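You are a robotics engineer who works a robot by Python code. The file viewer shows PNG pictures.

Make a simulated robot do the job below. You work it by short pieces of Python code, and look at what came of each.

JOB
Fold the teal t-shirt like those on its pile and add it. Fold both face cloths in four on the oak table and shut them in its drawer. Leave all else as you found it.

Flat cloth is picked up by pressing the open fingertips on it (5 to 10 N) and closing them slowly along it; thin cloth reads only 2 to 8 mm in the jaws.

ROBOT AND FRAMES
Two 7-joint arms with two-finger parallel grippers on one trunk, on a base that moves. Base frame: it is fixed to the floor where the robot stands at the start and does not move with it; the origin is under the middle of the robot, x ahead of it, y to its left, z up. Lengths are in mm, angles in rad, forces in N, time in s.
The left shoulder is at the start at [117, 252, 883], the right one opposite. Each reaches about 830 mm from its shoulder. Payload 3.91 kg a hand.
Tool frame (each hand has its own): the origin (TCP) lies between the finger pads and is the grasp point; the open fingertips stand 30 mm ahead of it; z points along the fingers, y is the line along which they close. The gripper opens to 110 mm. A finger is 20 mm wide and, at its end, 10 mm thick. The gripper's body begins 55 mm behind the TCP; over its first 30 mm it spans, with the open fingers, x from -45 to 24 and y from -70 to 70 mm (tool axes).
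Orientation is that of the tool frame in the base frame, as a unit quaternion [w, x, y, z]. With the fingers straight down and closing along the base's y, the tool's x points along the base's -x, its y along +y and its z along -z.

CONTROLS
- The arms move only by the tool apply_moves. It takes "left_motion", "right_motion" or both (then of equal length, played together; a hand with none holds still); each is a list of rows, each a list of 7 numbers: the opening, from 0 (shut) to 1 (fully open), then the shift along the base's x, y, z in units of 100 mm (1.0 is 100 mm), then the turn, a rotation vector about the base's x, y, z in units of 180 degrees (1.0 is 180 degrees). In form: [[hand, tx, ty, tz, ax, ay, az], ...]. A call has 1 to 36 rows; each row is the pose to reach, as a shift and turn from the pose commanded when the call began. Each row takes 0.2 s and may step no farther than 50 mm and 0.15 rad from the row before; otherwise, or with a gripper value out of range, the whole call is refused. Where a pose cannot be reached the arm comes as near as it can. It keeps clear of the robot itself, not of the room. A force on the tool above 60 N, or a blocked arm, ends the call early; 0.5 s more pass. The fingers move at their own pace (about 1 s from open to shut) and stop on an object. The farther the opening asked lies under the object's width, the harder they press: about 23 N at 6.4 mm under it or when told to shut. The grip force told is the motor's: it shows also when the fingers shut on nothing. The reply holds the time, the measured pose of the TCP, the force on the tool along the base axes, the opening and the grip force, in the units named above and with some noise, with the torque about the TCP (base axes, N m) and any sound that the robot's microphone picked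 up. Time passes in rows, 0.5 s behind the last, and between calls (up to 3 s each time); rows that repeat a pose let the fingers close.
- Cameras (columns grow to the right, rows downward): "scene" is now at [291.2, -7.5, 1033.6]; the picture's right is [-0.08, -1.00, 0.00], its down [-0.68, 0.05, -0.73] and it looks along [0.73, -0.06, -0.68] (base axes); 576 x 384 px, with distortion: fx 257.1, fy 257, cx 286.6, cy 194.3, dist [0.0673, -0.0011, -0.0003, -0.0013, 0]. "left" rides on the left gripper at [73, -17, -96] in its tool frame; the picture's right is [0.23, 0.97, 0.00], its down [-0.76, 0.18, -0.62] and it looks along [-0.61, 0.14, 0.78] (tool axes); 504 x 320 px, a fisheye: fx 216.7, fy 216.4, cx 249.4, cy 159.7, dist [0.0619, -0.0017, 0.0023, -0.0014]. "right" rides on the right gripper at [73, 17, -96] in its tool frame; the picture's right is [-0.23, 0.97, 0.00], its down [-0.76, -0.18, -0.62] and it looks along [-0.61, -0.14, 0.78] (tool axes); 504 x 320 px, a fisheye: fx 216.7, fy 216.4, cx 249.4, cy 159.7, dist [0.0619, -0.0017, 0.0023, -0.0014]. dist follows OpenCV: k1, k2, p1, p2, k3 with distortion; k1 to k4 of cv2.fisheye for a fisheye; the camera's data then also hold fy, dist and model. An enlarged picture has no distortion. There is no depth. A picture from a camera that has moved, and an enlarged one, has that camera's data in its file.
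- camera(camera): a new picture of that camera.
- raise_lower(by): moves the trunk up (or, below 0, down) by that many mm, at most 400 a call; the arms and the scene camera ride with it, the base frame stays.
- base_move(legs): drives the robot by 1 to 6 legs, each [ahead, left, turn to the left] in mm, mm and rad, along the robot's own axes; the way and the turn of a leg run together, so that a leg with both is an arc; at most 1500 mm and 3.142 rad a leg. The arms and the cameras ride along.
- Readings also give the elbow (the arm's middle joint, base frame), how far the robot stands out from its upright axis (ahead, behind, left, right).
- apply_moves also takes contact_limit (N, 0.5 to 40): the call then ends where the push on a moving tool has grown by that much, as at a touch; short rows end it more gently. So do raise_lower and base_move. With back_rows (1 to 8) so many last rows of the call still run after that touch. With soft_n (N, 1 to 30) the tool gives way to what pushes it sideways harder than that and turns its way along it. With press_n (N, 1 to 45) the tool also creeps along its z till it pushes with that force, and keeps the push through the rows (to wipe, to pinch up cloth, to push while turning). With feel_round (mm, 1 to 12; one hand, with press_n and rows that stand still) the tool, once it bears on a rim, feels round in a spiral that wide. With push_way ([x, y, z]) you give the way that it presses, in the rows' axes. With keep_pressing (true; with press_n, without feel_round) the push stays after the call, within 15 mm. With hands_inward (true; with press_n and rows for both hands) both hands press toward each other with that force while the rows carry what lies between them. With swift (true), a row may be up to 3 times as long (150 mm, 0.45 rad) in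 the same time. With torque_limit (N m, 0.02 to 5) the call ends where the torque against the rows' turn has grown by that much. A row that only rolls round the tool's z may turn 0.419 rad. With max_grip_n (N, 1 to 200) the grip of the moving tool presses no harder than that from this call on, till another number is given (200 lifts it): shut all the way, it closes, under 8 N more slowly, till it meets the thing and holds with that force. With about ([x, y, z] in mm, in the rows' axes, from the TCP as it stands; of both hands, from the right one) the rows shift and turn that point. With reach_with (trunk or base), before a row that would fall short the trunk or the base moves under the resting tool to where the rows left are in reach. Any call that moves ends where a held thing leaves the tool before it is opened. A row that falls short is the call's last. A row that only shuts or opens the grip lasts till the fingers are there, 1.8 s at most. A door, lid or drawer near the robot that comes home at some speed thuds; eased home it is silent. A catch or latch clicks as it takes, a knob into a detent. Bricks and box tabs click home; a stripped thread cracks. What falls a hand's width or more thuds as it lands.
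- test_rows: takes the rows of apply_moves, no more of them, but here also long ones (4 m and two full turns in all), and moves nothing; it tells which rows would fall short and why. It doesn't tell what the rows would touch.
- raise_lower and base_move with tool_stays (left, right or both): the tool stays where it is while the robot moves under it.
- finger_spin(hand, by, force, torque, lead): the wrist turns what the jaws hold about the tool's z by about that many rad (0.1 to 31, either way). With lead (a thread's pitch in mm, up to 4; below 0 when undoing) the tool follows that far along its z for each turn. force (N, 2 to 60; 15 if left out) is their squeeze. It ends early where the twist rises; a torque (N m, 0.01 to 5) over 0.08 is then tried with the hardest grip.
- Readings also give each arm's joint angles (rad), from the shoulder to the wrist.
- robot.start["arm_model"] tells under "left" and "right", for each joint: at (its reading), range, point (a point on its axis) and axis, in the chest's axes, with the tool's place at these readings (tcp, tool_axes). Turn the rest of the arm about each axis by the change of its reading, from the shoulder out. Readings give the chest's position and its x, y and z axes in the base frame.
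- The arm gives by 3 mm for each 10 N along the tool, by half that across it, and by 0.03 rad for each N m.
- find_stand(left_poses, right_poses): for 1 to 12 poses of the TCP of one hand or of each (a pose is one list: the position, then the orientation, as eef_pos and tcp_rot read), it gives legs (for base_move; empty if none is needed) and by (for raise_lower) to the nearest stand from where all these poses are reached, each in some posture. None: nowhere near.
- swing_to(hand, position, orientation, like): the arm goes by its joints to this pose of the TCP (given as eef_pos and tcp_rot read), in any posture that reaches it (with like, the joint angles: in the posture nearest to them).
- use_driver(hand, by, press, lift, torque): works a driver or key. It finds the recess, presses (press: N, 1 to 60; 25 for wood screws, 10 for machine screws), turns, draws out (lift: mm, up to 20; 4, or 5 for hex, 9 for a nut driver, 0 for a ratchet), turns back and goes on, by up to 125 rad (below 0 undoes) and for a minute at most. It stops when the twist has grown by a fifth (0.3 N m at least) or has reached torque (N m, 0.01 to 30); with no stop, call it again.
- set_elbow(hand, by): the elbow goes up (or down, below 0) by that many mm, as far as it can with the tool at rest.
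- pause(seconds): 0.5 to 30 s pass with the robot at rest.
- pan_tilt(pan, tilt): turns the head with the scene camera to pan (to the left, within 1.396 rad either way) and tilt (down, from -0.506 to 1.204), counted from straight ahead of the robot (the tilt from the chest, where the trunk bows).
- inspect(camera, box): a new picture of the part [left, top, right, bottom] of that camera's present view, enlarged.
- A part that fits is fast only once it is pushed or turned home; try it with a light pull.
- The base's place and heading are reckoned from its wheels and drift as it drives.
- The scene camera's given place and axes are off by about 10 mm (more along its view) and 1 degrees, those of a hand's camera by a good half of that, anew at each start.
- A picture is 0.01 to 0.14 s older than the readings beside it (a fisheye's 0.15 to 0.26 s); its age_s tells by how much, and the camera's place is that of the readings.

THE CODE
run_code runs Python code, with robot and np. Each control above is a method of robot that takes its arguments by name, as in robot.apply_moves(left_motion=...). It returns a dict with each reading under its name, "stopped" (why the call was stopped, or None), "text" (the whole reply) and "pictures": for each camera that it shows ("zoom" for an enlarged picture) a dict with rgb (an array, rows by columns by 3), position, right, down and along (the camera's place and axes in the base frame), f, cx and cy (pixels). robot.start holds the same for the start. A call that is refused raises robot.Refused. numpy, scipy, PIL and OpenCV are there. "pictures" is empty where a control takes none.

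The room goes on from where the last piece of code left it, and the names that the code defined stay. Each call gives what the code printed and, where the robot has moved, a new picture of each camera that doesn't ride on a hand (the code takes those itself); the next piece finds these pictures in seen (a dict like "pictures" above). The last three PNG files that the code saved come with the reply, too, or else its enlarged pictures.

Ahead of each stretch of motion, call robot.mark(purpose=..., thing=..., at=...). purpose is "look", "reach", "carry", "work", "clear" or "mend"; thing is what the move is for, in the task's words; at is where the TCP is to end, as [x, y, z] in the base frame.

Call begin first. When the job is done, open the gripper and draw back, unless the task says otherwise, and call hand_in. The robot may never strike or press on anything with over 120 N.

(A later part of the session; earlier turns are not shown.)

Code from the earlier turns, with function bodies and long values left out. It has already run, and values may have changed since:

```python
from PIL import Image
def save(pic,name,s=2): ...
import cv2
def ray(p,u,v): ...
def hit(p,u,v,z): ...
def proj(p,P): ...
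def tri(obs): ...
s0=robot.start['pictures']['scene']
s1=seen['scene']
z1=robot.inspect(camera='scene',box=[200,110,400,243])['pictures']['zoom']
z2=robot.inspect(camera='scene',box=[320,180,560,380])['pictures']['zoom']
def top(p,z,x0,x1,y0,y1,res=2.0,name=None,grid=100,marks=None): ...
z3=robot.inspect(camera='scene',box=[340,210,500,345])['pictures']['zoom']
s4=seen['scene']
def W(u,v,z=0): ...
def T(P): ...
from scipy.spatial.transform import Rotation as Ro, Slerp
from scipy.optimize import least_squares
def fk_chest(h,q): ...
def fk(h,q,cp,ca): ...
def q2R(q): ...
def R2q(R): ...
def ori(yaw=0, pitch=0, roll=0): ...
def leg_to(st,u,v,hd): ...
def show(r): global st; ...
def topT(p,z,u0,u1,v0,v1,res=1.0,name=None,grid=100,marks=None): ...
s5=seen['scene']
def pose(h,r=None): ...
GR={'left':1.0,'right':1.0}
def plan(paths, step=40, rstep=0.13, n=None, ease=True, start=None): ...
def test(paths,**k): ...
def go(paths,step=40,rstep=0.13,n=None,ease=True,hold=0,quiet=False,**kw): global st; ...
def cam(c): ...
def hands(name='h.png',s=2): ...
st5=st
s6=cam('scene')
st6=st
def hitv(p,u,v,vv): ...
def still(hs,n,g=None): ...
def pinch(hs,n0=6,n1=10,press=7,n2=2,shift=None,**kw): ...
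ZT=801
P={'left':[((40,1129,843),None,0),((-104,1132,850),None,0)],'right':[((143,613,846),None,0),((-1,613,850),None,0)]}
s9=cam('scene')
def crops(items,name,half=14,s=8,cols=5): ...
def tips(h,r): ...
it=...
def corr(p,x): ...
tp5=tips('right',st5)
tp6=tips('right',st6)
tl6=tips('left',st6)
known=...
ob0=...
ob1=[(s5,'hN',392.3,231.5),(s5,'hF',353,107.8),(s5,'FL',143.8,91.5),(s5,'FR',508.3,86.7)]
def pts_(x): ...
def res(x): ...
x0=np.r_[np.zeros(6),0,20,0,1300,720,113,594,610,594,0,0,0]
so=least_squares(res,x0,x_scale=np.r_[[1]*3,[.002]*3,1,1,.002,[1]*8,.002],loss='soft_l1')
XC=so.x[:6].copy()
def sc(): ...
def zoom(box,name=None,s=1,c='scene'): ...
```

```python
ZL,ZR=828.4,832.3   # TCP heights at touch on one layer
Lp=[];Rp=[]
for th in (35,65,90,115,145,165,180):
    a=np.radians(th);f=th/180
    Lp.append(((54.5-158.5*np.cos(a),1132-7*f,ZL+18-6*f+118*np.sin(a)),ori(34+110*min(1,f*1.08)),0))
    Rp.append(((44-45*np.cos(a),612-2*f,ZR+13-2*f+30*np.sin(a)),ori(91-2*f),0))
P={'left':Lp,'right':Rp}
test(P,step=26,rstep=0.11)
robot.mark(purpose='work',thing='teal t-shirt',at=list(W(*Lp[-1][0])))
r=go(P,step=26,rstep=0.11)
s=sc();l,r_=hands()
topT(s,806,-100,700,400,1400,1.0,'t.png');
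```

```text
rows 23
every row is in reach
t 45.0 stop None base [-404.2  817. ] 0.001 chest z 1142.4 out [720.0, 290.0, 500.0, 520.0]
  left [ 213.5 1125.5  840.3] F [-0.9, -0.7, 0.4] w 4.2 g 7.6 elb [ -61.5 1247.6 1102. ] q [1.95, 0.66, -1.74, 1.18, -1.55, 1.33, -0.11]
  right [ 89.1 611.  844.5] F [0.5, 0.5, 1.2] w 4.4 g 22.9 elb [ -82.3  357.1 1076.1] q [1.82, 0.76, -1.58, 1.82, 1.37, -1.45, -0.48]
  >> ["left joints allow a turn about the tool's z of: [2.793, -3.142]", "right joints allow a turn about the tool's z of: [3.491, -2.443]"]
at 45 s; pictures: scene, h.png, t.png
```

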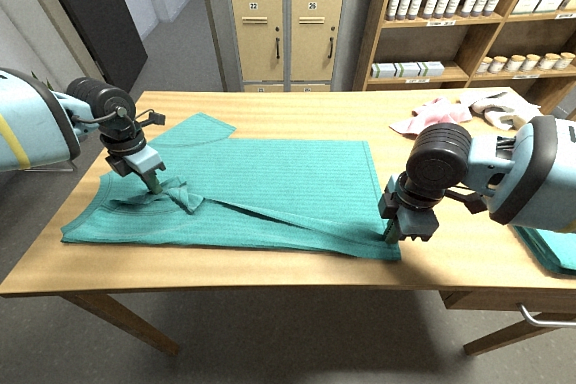

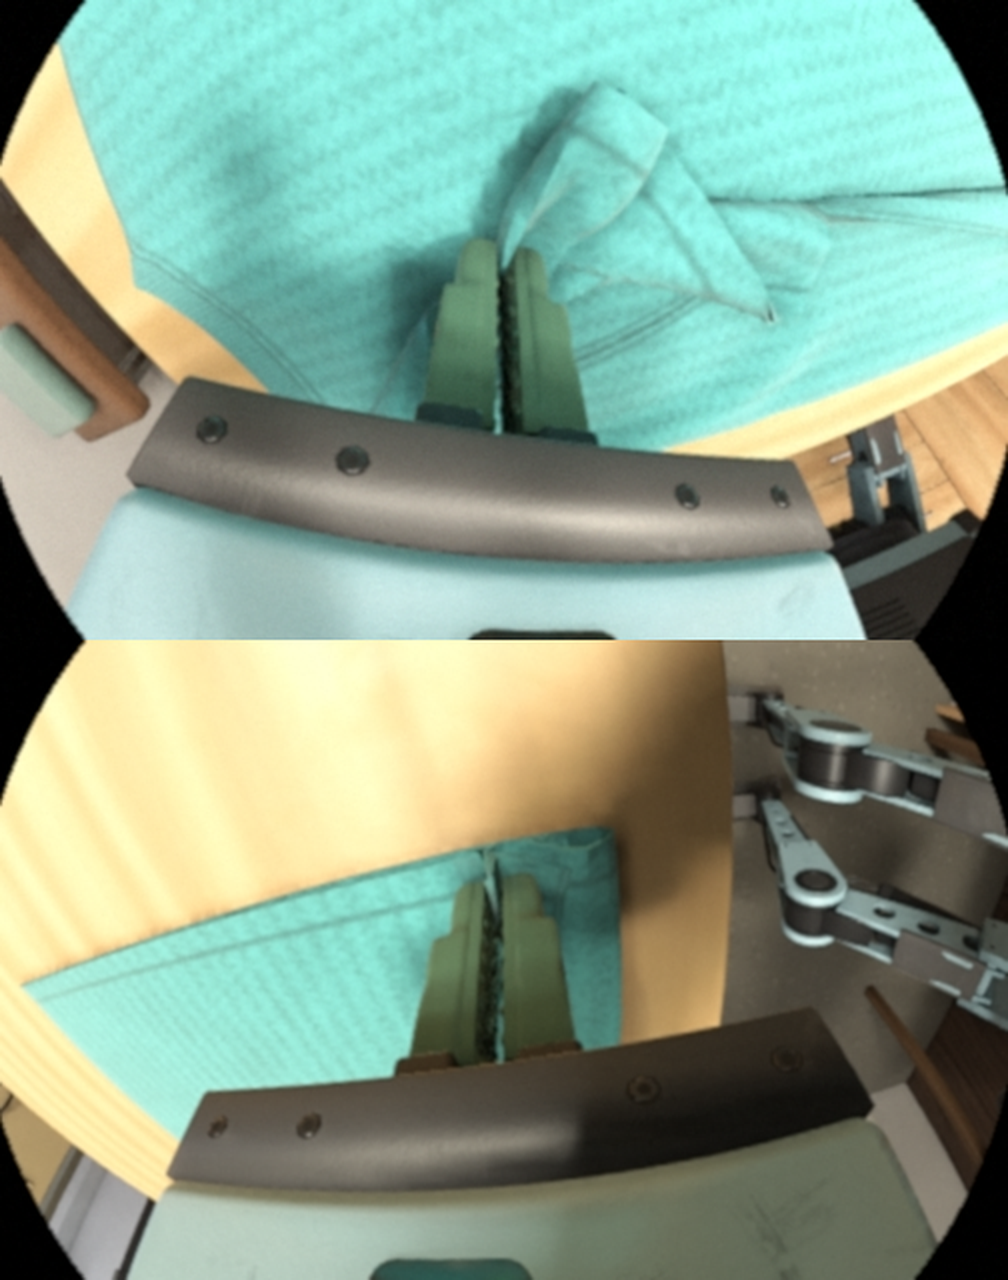

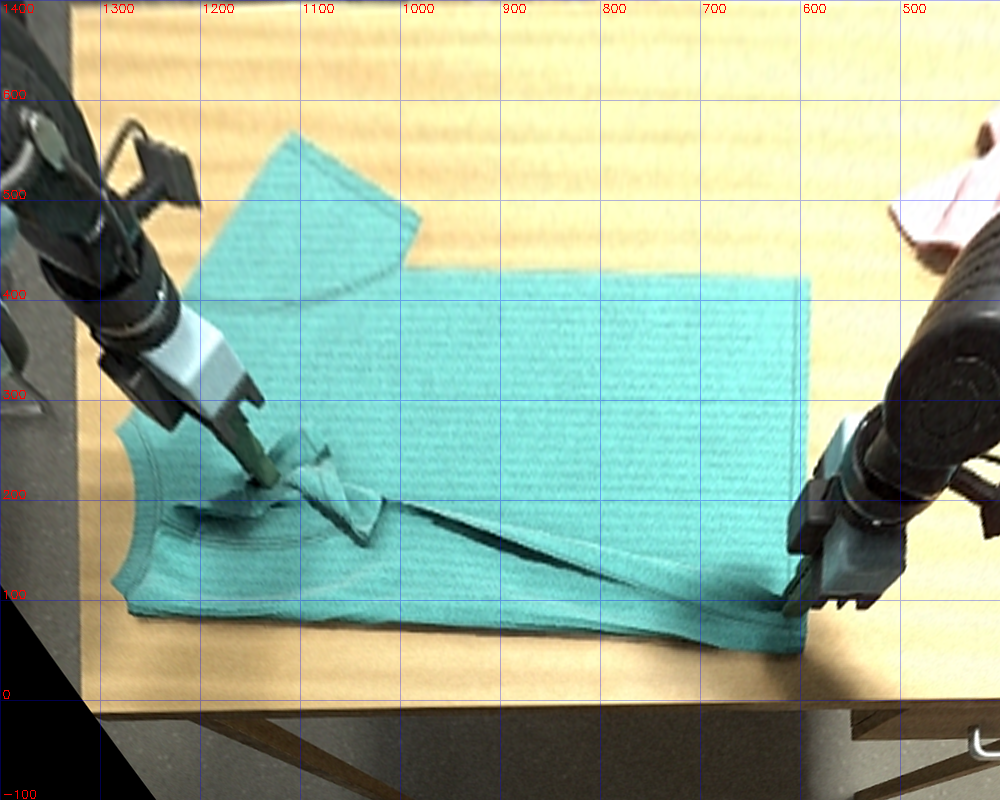

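```python
za=zoom([50,150,230,270],'z1.png',2)
zb=zoom([250,170,430,290],'z2.png',2)
topT(za,808,30,330,900,1330,0.4,'t.png',grid=50);
```

```text
at 45 s; pictures: z1.png, z2.png, t.png
```

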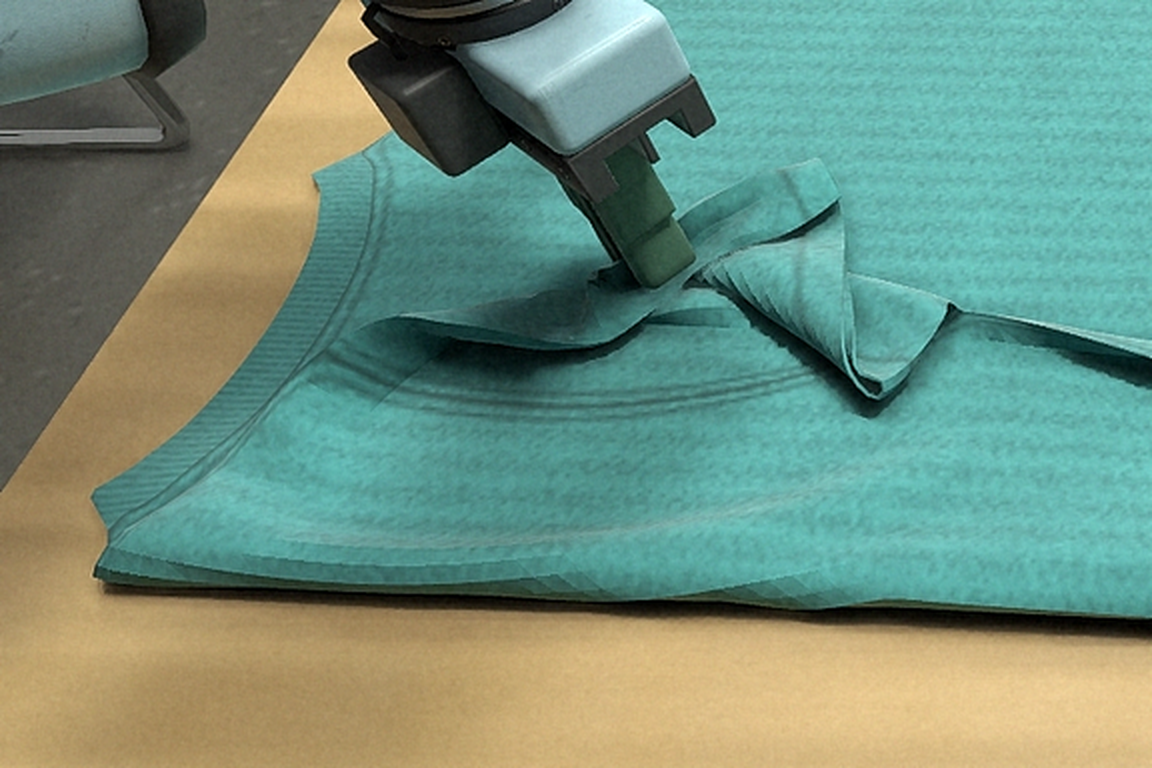

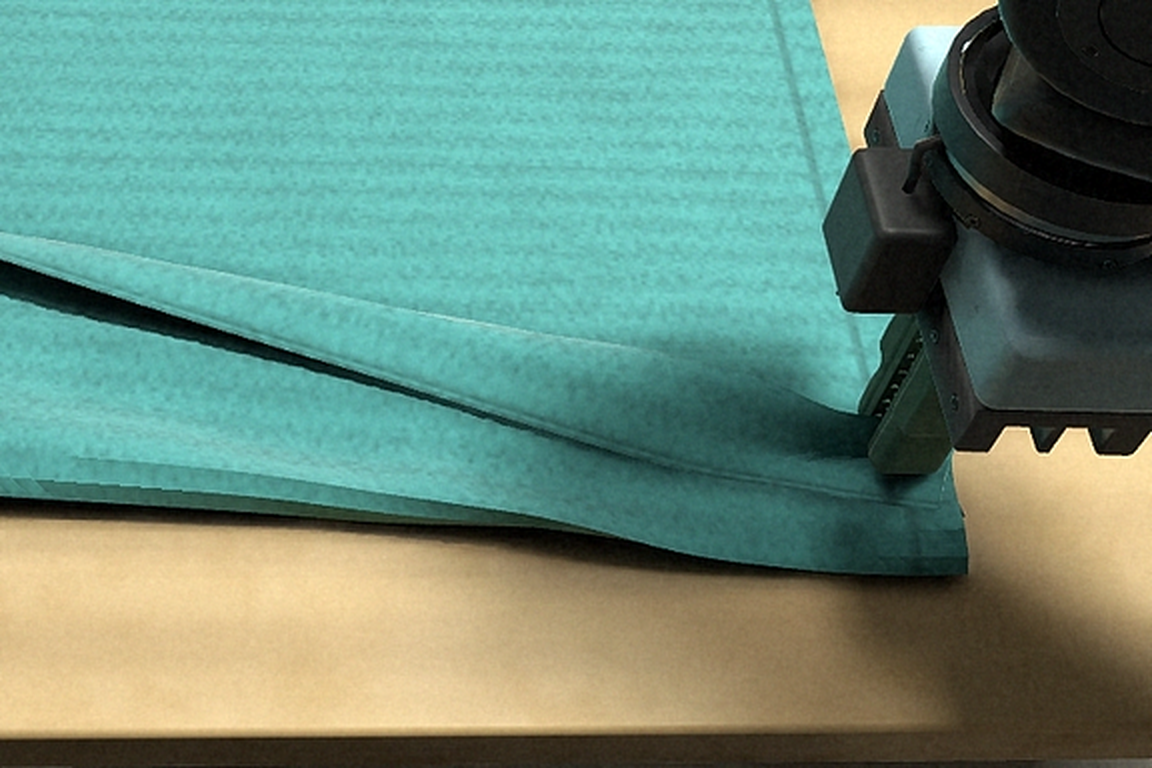

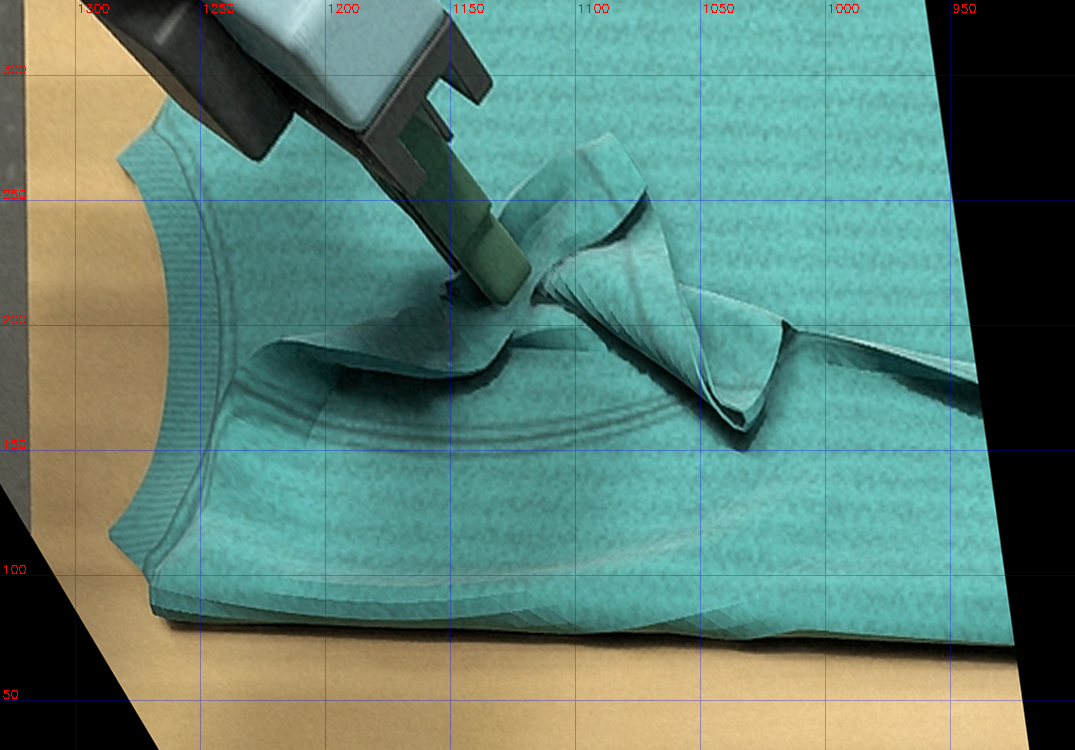

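```python
P={'left':[((180,1119,ZL+70),ori(138),0),((110,1116,ZL+125),ori(118),0),((55,1115,ZL+128),ori(105),0),((85,1114,ZL+100),ori(115),0),((140,1113,ZL+50),ori(132),0),((170,1113,ZL+14),ori(140),0)],
   'right':[((80,613,ZR+25),None,0),((62,614,ZR+42),None,0),((42,614,ZR+44),None,0),((55,614,ZR+36),None,0),((75,613,ZR+22),None,0),((86,612,ZR+12),None,0)]}
robot.mark(purpose='mend',thing='teal t-shirt',at=list(W(170,1113,ZL+14)))
r=go(P,step=26,rstep=0.11)
za=zoom([40,130,430,300],'z1.png',2)
topT(sc(),804,-100,700,400,1400,1.0,'t.png');
```

```text
t 49.6 stop None base [-404.2  817. ] 0.001 chest z 1143.6 out [670.0, 290.0, 530.0, 520.0]
  left [ 169.5 1112.5  842.5] F [-0.6, 0.2, 0.2] w 4.0 g 7.0 elb [ -81.  1275.6 1110. ] q [1.97, 0.76, -1.77, 1.44, -1.59, 1.32, -0.02]
  right [ 85.6 611.8 843.4] F [-0.4, 0.3, 1.0] w 4.4 g 23.1 elb [ -82.2  356.9 1074.1] q [1.81, 0.75, -1.57, 1.82, 1.37, -1.46, -0.48]
  >> ["left joints allow a turn about the tool's z of: [2.967, -2.967]", "right joints allow a turn about the tool's z of: [3.491, -2.443]"]
at 51 s; pictures: scene, z1.png, t.png
```

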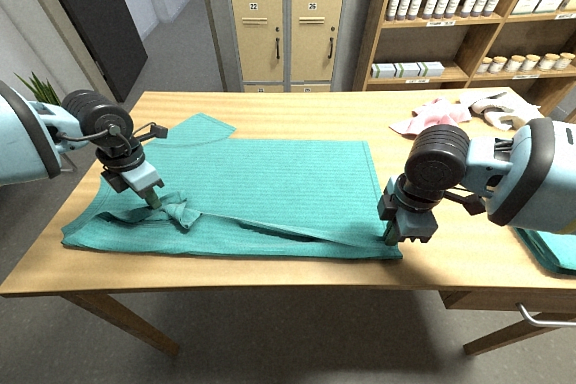

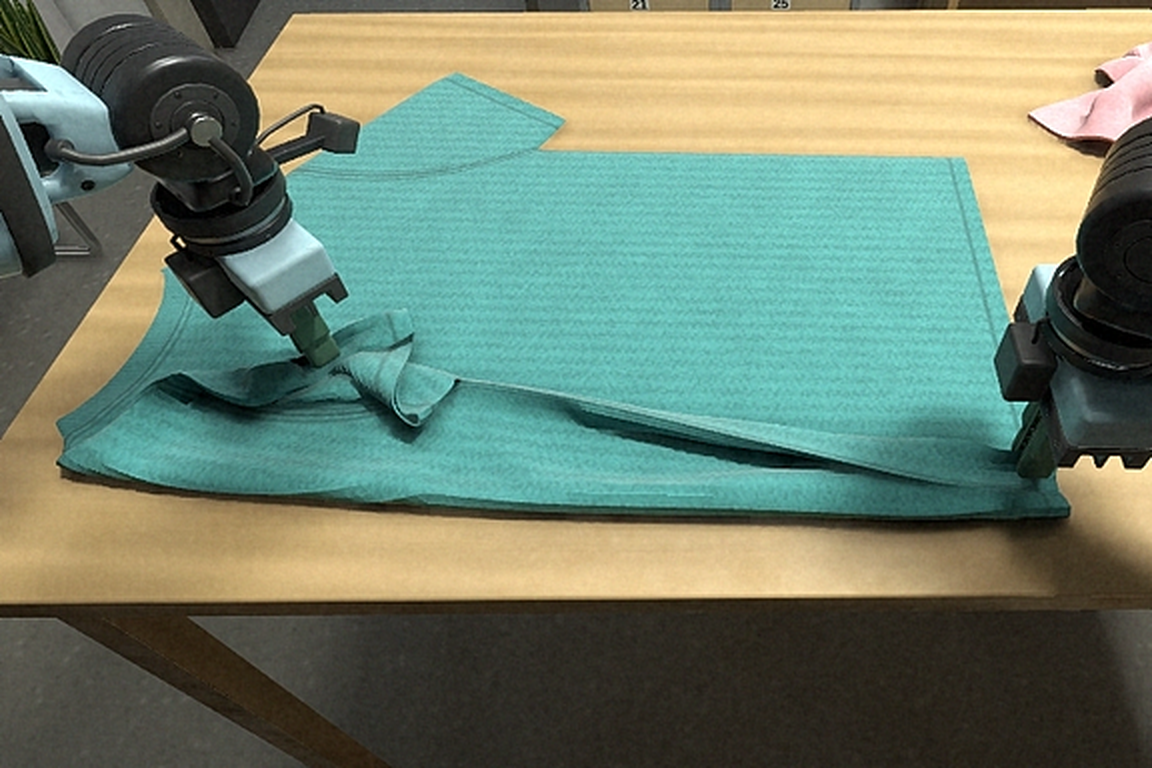

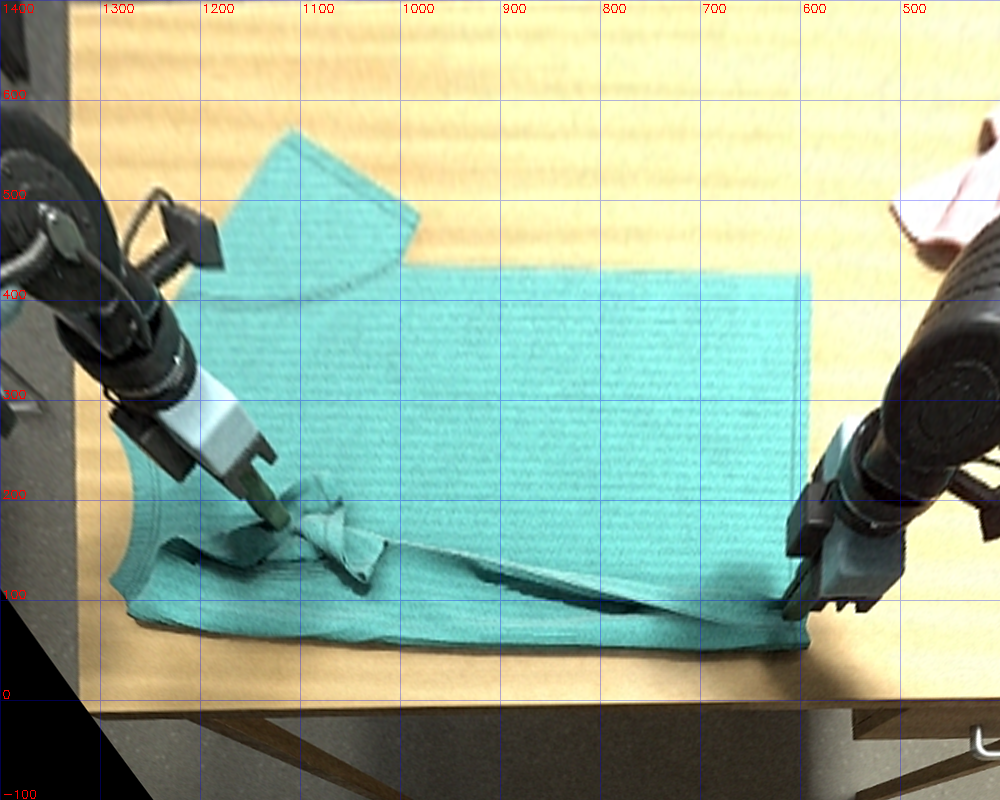

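```python
robot.mark(purpose='clear',thing='teal t-shirt',at=list(W(205,1155,ZL+70)))
r=go({'left':[((177,1122,ZL+14),None,26)],'right':[((97,612,ZR+11),None,26)]},n=2,ease=False,quiet=True)
za=zoom([90,150,220,250]);zb=zoom([300,180,430,280])
l,r_=hands()
Image.fromarray(np.vstack([za['rgb'],zb['rgb']])).save('z1.png')
```

```text
at 55 s; pictures: scene, h.png, z1.png
```

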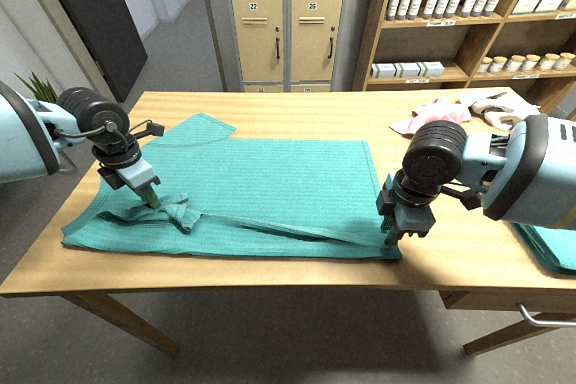

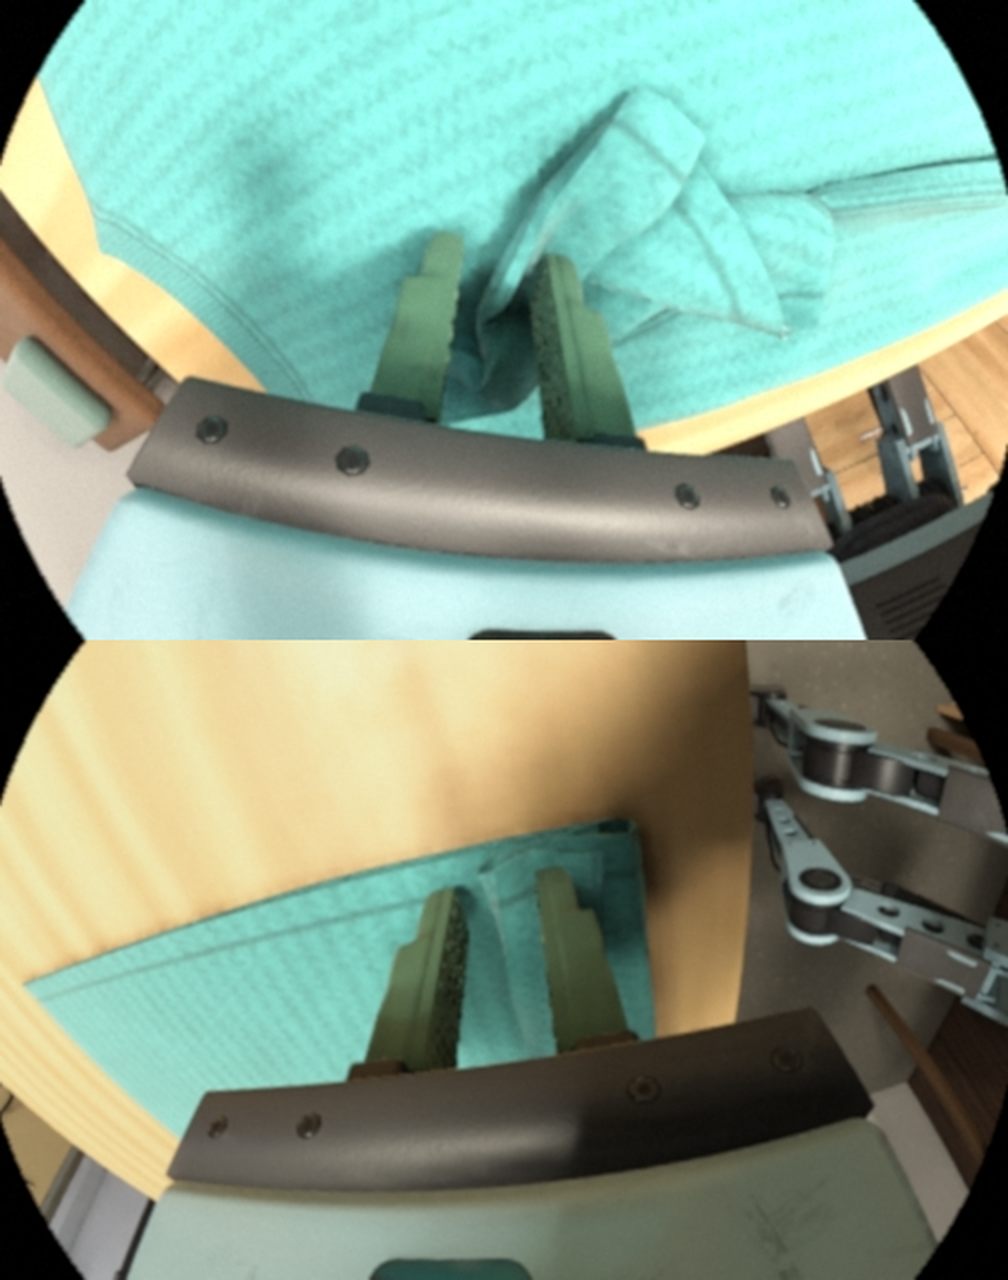

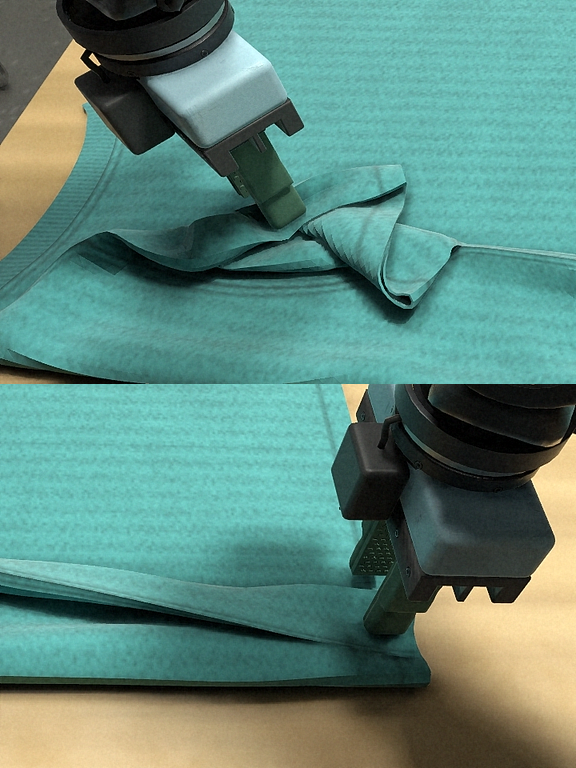

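```python
r=go({'left':[((188,1131,ZL+11),None,26),((232,1165,ZL+9),None,26),((250,1178,ZL+50),None,34)],
      'right':[((110,612,ZR+8),None,26),((170,612,ZR+6),None,26),((195,612,ZR+50),None,34)]},step=16)
za=zoom([40,130,430,300],'z1.png',2)
topT(sc(),804,-100,700,400,1400,1.0,'t.png');
```

```text
t 58.0 stop None base [-404.2  817. ] 0.001 chest z 1142.4 out [750.0, 290.0, 480.0, 470.0]
  left [ 250.4 1178.6  878.2] F [-0.3, 0.4, 0.0] w 33.7 g 0.0 elb [ -50.7 1230.8 1113.1] q [1.99, 0.6, -1.7, 0.88, -1.5, 1.42, -0.42]
  right [195.1 611.6 882.3] F [-0.1, -0.1, -0.2] w 32.6 g 0.0 elb [ -41.7  416.  1093.2] q [1.9, 0.55, -1.52, 1.33, 1.46, -1.52, -0.77]
  >> ["left joints allow a turn about the tool's z of: [2.443, -3.316]", "right joints allow a turn about the tool's z of: [3.84, -2.094]"]
at 58 s; pictures: scene, z1.png, t.png
```

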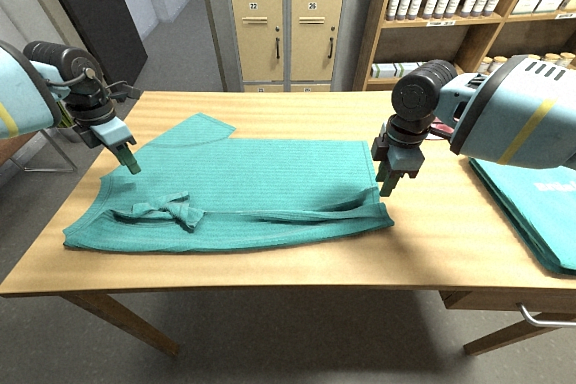

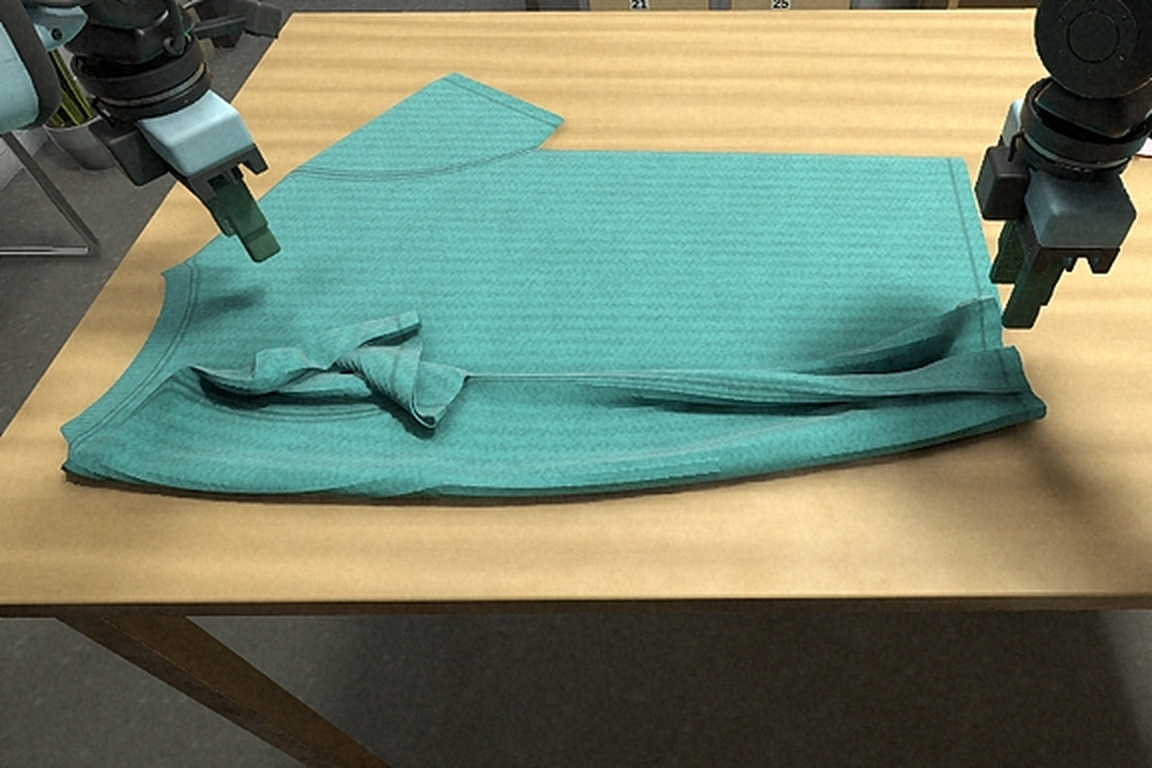

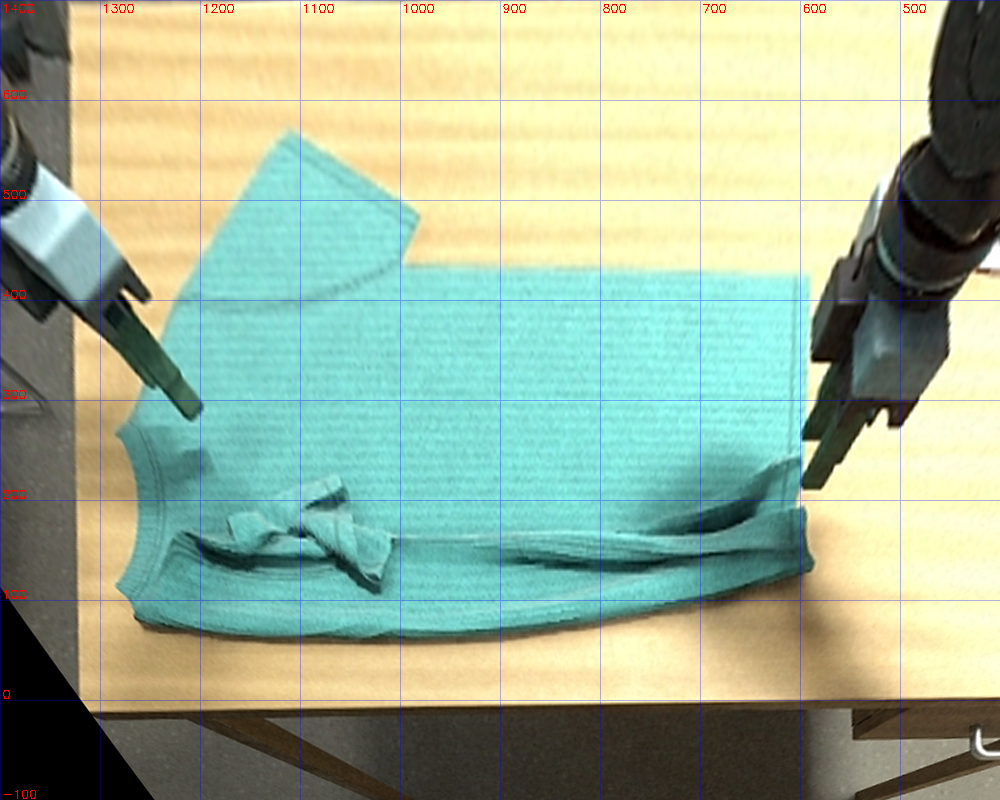

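```python
za=zoom([110,170,230,250],'z1.png',2)
zl=zoom([200,20,440,180],'z2.png',2,c='left')
zr=zoom([160,0,460,200],'z3.png',2,c='right')
```

```text
at 58 s; pictures: z1.png, z2.png, z3.png
```

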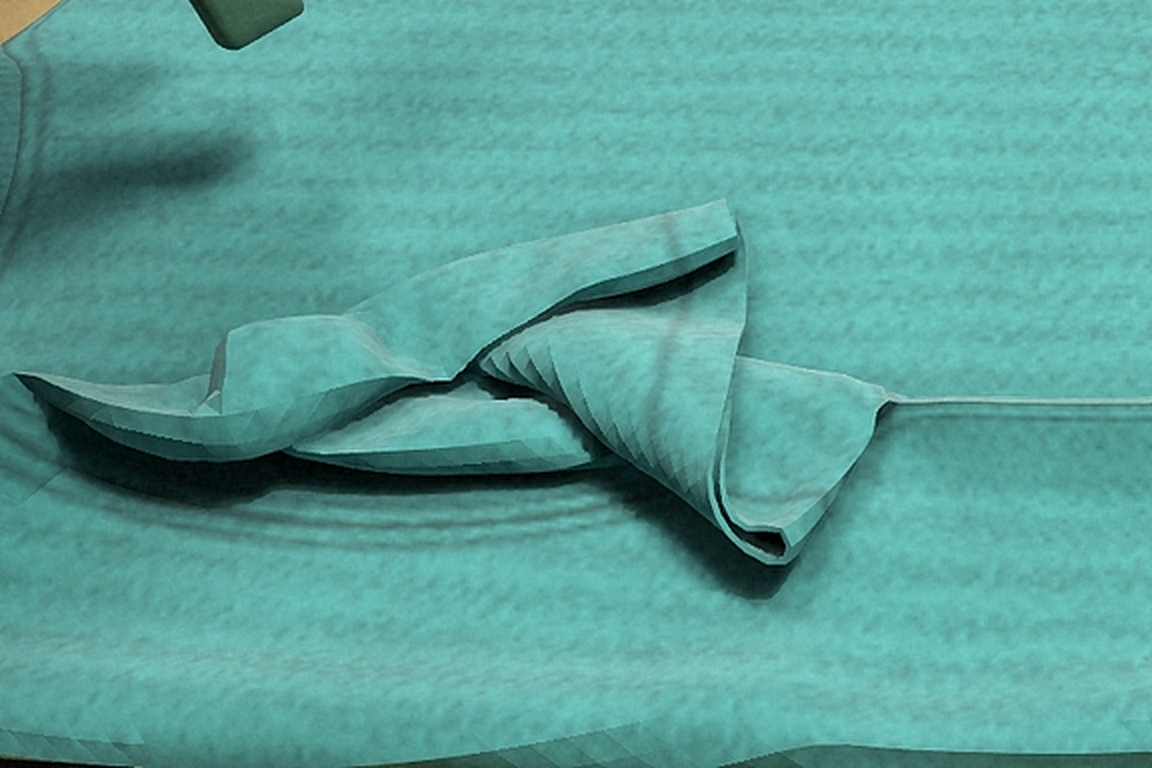

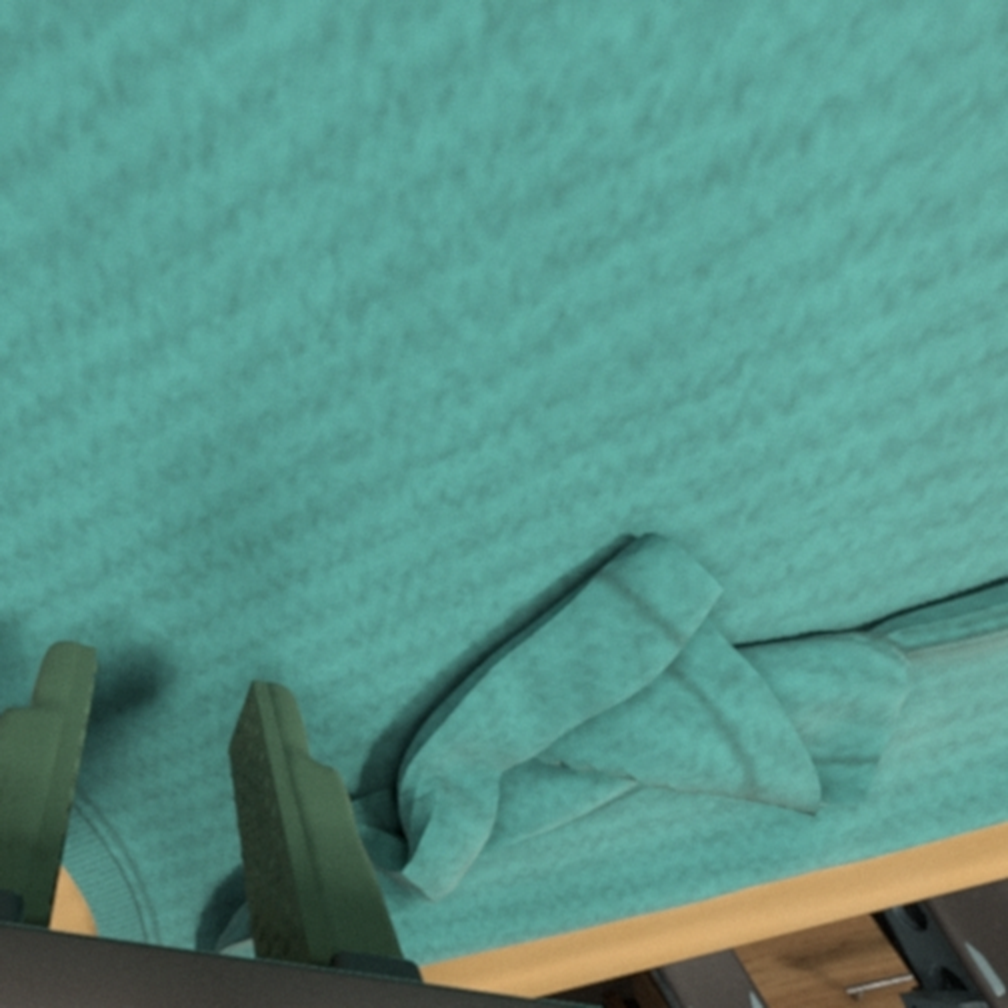

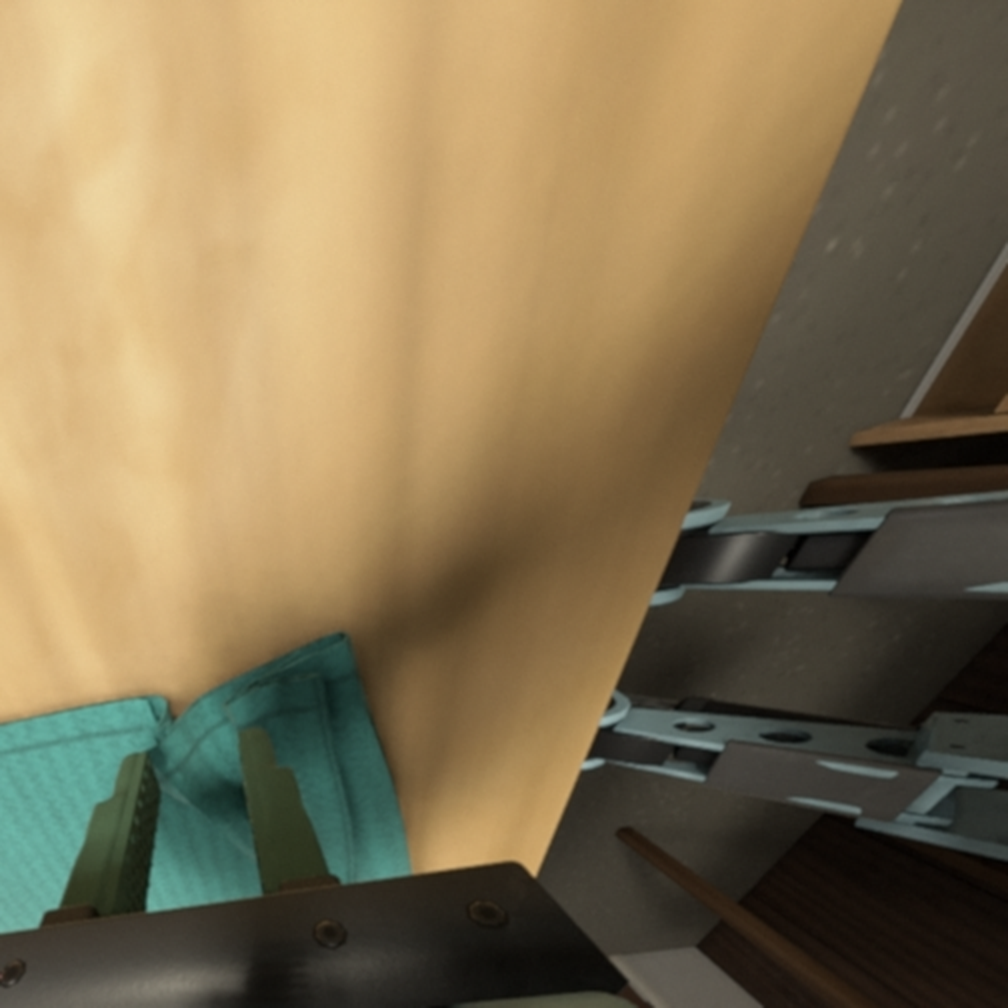

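```python
for n,a,b in (('tip',(738,245),(721,590)),('tip2',(725,200),(645,535)),('inner',(780,562),(818,812)),('pit',(890,402),(908,655)),('pinch',(450,378),(500,768))):
    X,e=tri([(za,a[0]/2,a[1]/2),(zl,b[0]/2,b[1]/2)]);print(n,T(X),e)
for px in ((345,635),(325,680),(228,712),(165,698),(410,870)): print(T(hit(zr,px[0]/2,px[1]/2,808)))
robot.mark(purpose='mend',thing='teal t-shirt',at=list(W(72,612,840)))
r=go({'right':[((160,609,ZR+35),ori(90),14),((150,608,ZR+14),ori(90),12)]},step=22,quiet=True)
d=(W(71,613)-W(150,608))/100
rows=[[GR['right'],0,0,0,0,0,0]]*4+[[GR['right']]+(d*f).tolist()+[0,0,0] for f in (0.08,0.22,0.4,0.6,0.78,0.92,1.0)]
r=robot.apply_moves(right_motion=rows,press_n=3);show(r)
za=zoom([200,150,430,300],'z1.png',2)
zr=zoom([160,0,460,200],'z3.png',2,c='right')
topT(sc(),804,-100,700,400,1400,1.0,'t.png');
```

```text
tip [ 197.3 1048.   818.2] [array([-1.6,  0.8]), array([ 1.6, -1.3])]
tip2 [ 217.3 1059.9  810.9] [array([-4.3,  2.2]), array([ 4.2, -3.9])]
inner [ 103.2 1016.9  821.4] [array([-8.5,  3.6]), array([ 6.2, -3.8])]
pit [ 151.8 1001.1  816.7] [array([-0.3,  0.2]), array([ 0.4, -0.3])]
pinch [ 159.3 1106.4  814.8] [array([-1.3,  0.3]), array([ 0.7, -0.7])]
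[126.6 593.8 808. ]
[135.3 611.  808. ]
[180.5 615.5 808. ]
[207.5 601.7 808. ]
[ 85.2 751.5 808. ]
t 62.3 stop None base [-404.2  817. ] 0.001 chest z 1142.8 out [750.0, 290.0, 480.0, 530.0]
  left [ 250.3 1178.4  878.2] F [-0.7, 0.2, 0.3] w 33.7 g 0.0 elb [ -51.  1230.8 1114.1] q [1.99, 0.6, -1.7, 0.88, -1.5, 1.42, -0.42]
  right [ 71.3 612.9 838.6] F [1.0, -0.3, 2.3] w 12.3 g 0.3 elb [ -87.9  351.3 1069. ] q [1.79, 0.78, -1.57, 1.88, 1.34, -1.46, -0.44]
  >> ["right joints allow a turn about the tool's z of: [3.491, -2.443]"]
at 62 s; pictures: scene, z1.png, z3.png, t.png
```

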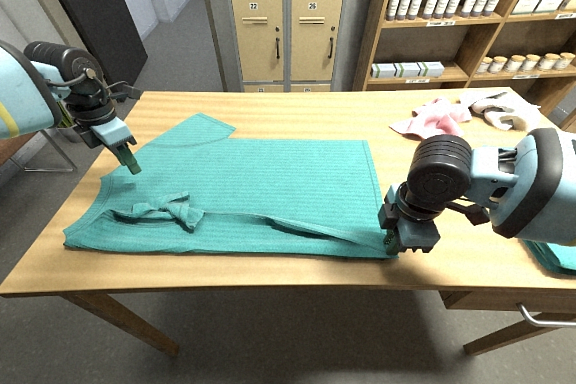

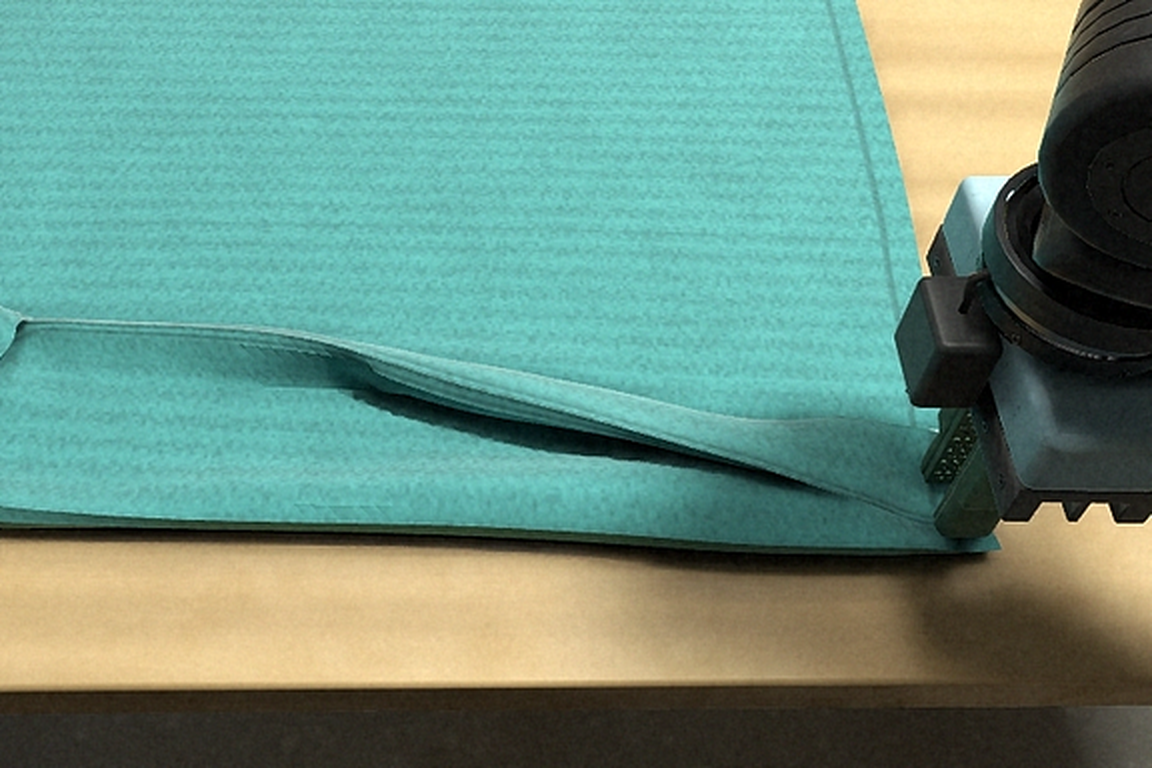

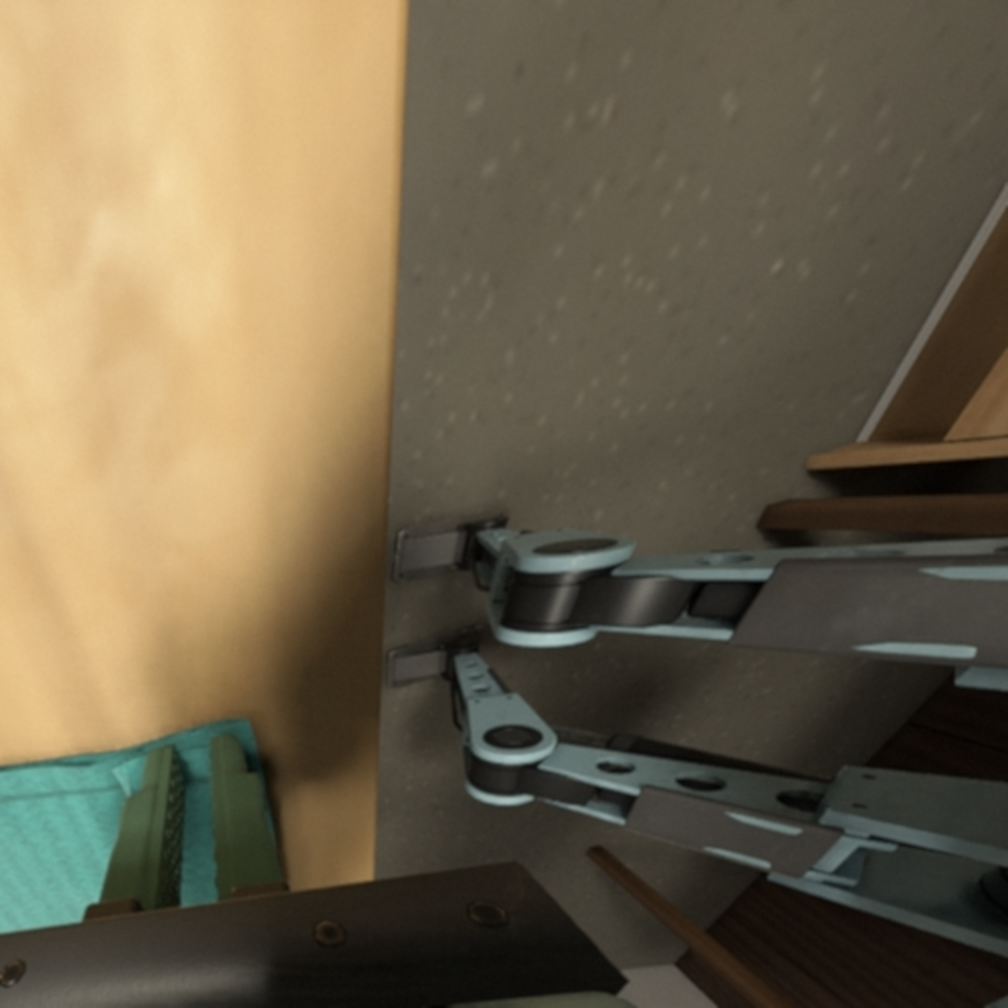

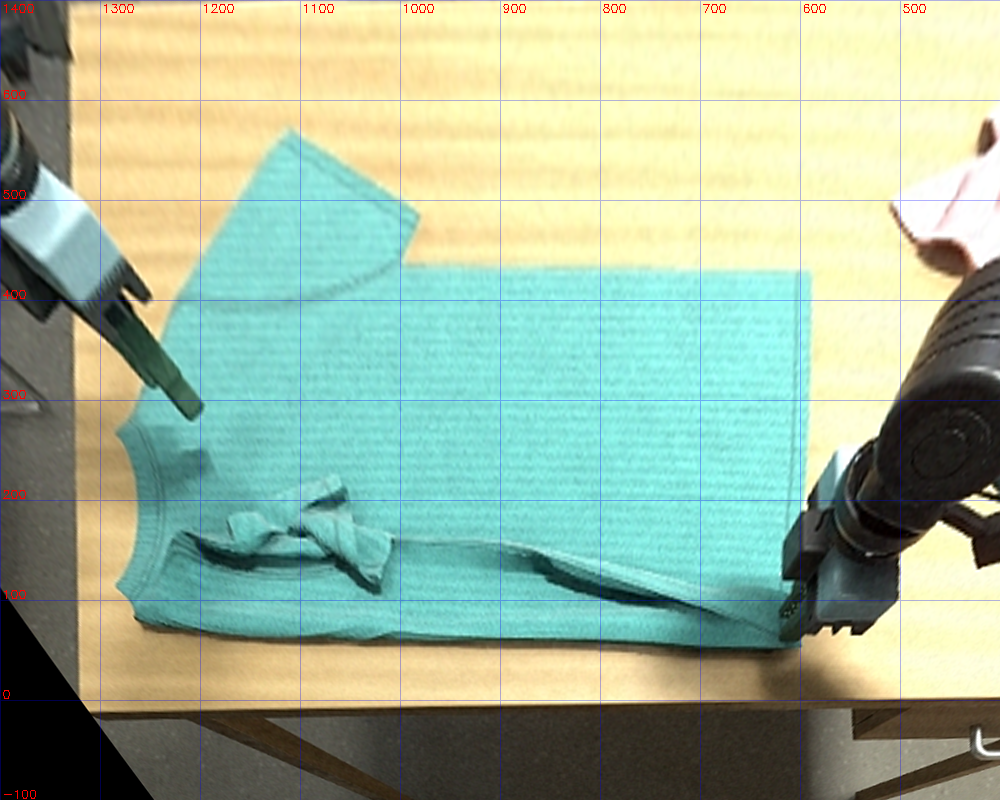

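```python
robot.mark(purpose='mend',thing='teal t-shirt',at=list(W(196,1064,838)))
r=go({'left':[((235,1150,880),ori(138),36),((205,1080,876),ori(134),36),((196,1064,862),ori(133),36),((196,1064,838),ori(133),36)],
      'right':[((71,622,ZR+40),None,0),((76,780,ZR+48),None,0),((82,822,ZR+35),None,0),((84,826,846),None,0)]},step=30,quiet=True)
r=go({'left':[(None,None,20),(None,None,0),(None,None,0),(None,None,0)],
      'right':[((128,800,845),None,0),((135,735,845),None,0),((128,660,844),None,0),((135,612,844),None,0)]},step=22)
za=zoom([90,150,430,300],'z1.png',2)
zl=zoom([130,20,370,180],'z2.png',2,c='left')
```

```text
t 68.8 stop None base [-404.2  817. ] 0.001 chest z 1142.5 out [690.0, 290.0, 490.0, 500.0]
  left [ 195.8 1063.8  838.2] F [-0.6, -0.1, 0.2] w 3.1 g 22.5 elb [ -52.4 1232.4 1104.1] q [1.96, 0.61, -1.76, 1.3, -1.58, 1.32, -0.12]
  right [134.7 611.5 844.1] F [-0.1, 0.0, 0.0] w 0.0 g 18.1 elb [ -66.4  379.6 1072.9] q [1.82, 0.67, -1.55, 1.62, 1.39, -1.46, -0.61]
  >> ["left joints allow a turn about the tool's z of: [2.793, -3.142]", "right joints allow a turn about the tool's z of: [3.665, -2.269]"]
at 69 s; pictures: scene, z1.png, z2.png
```

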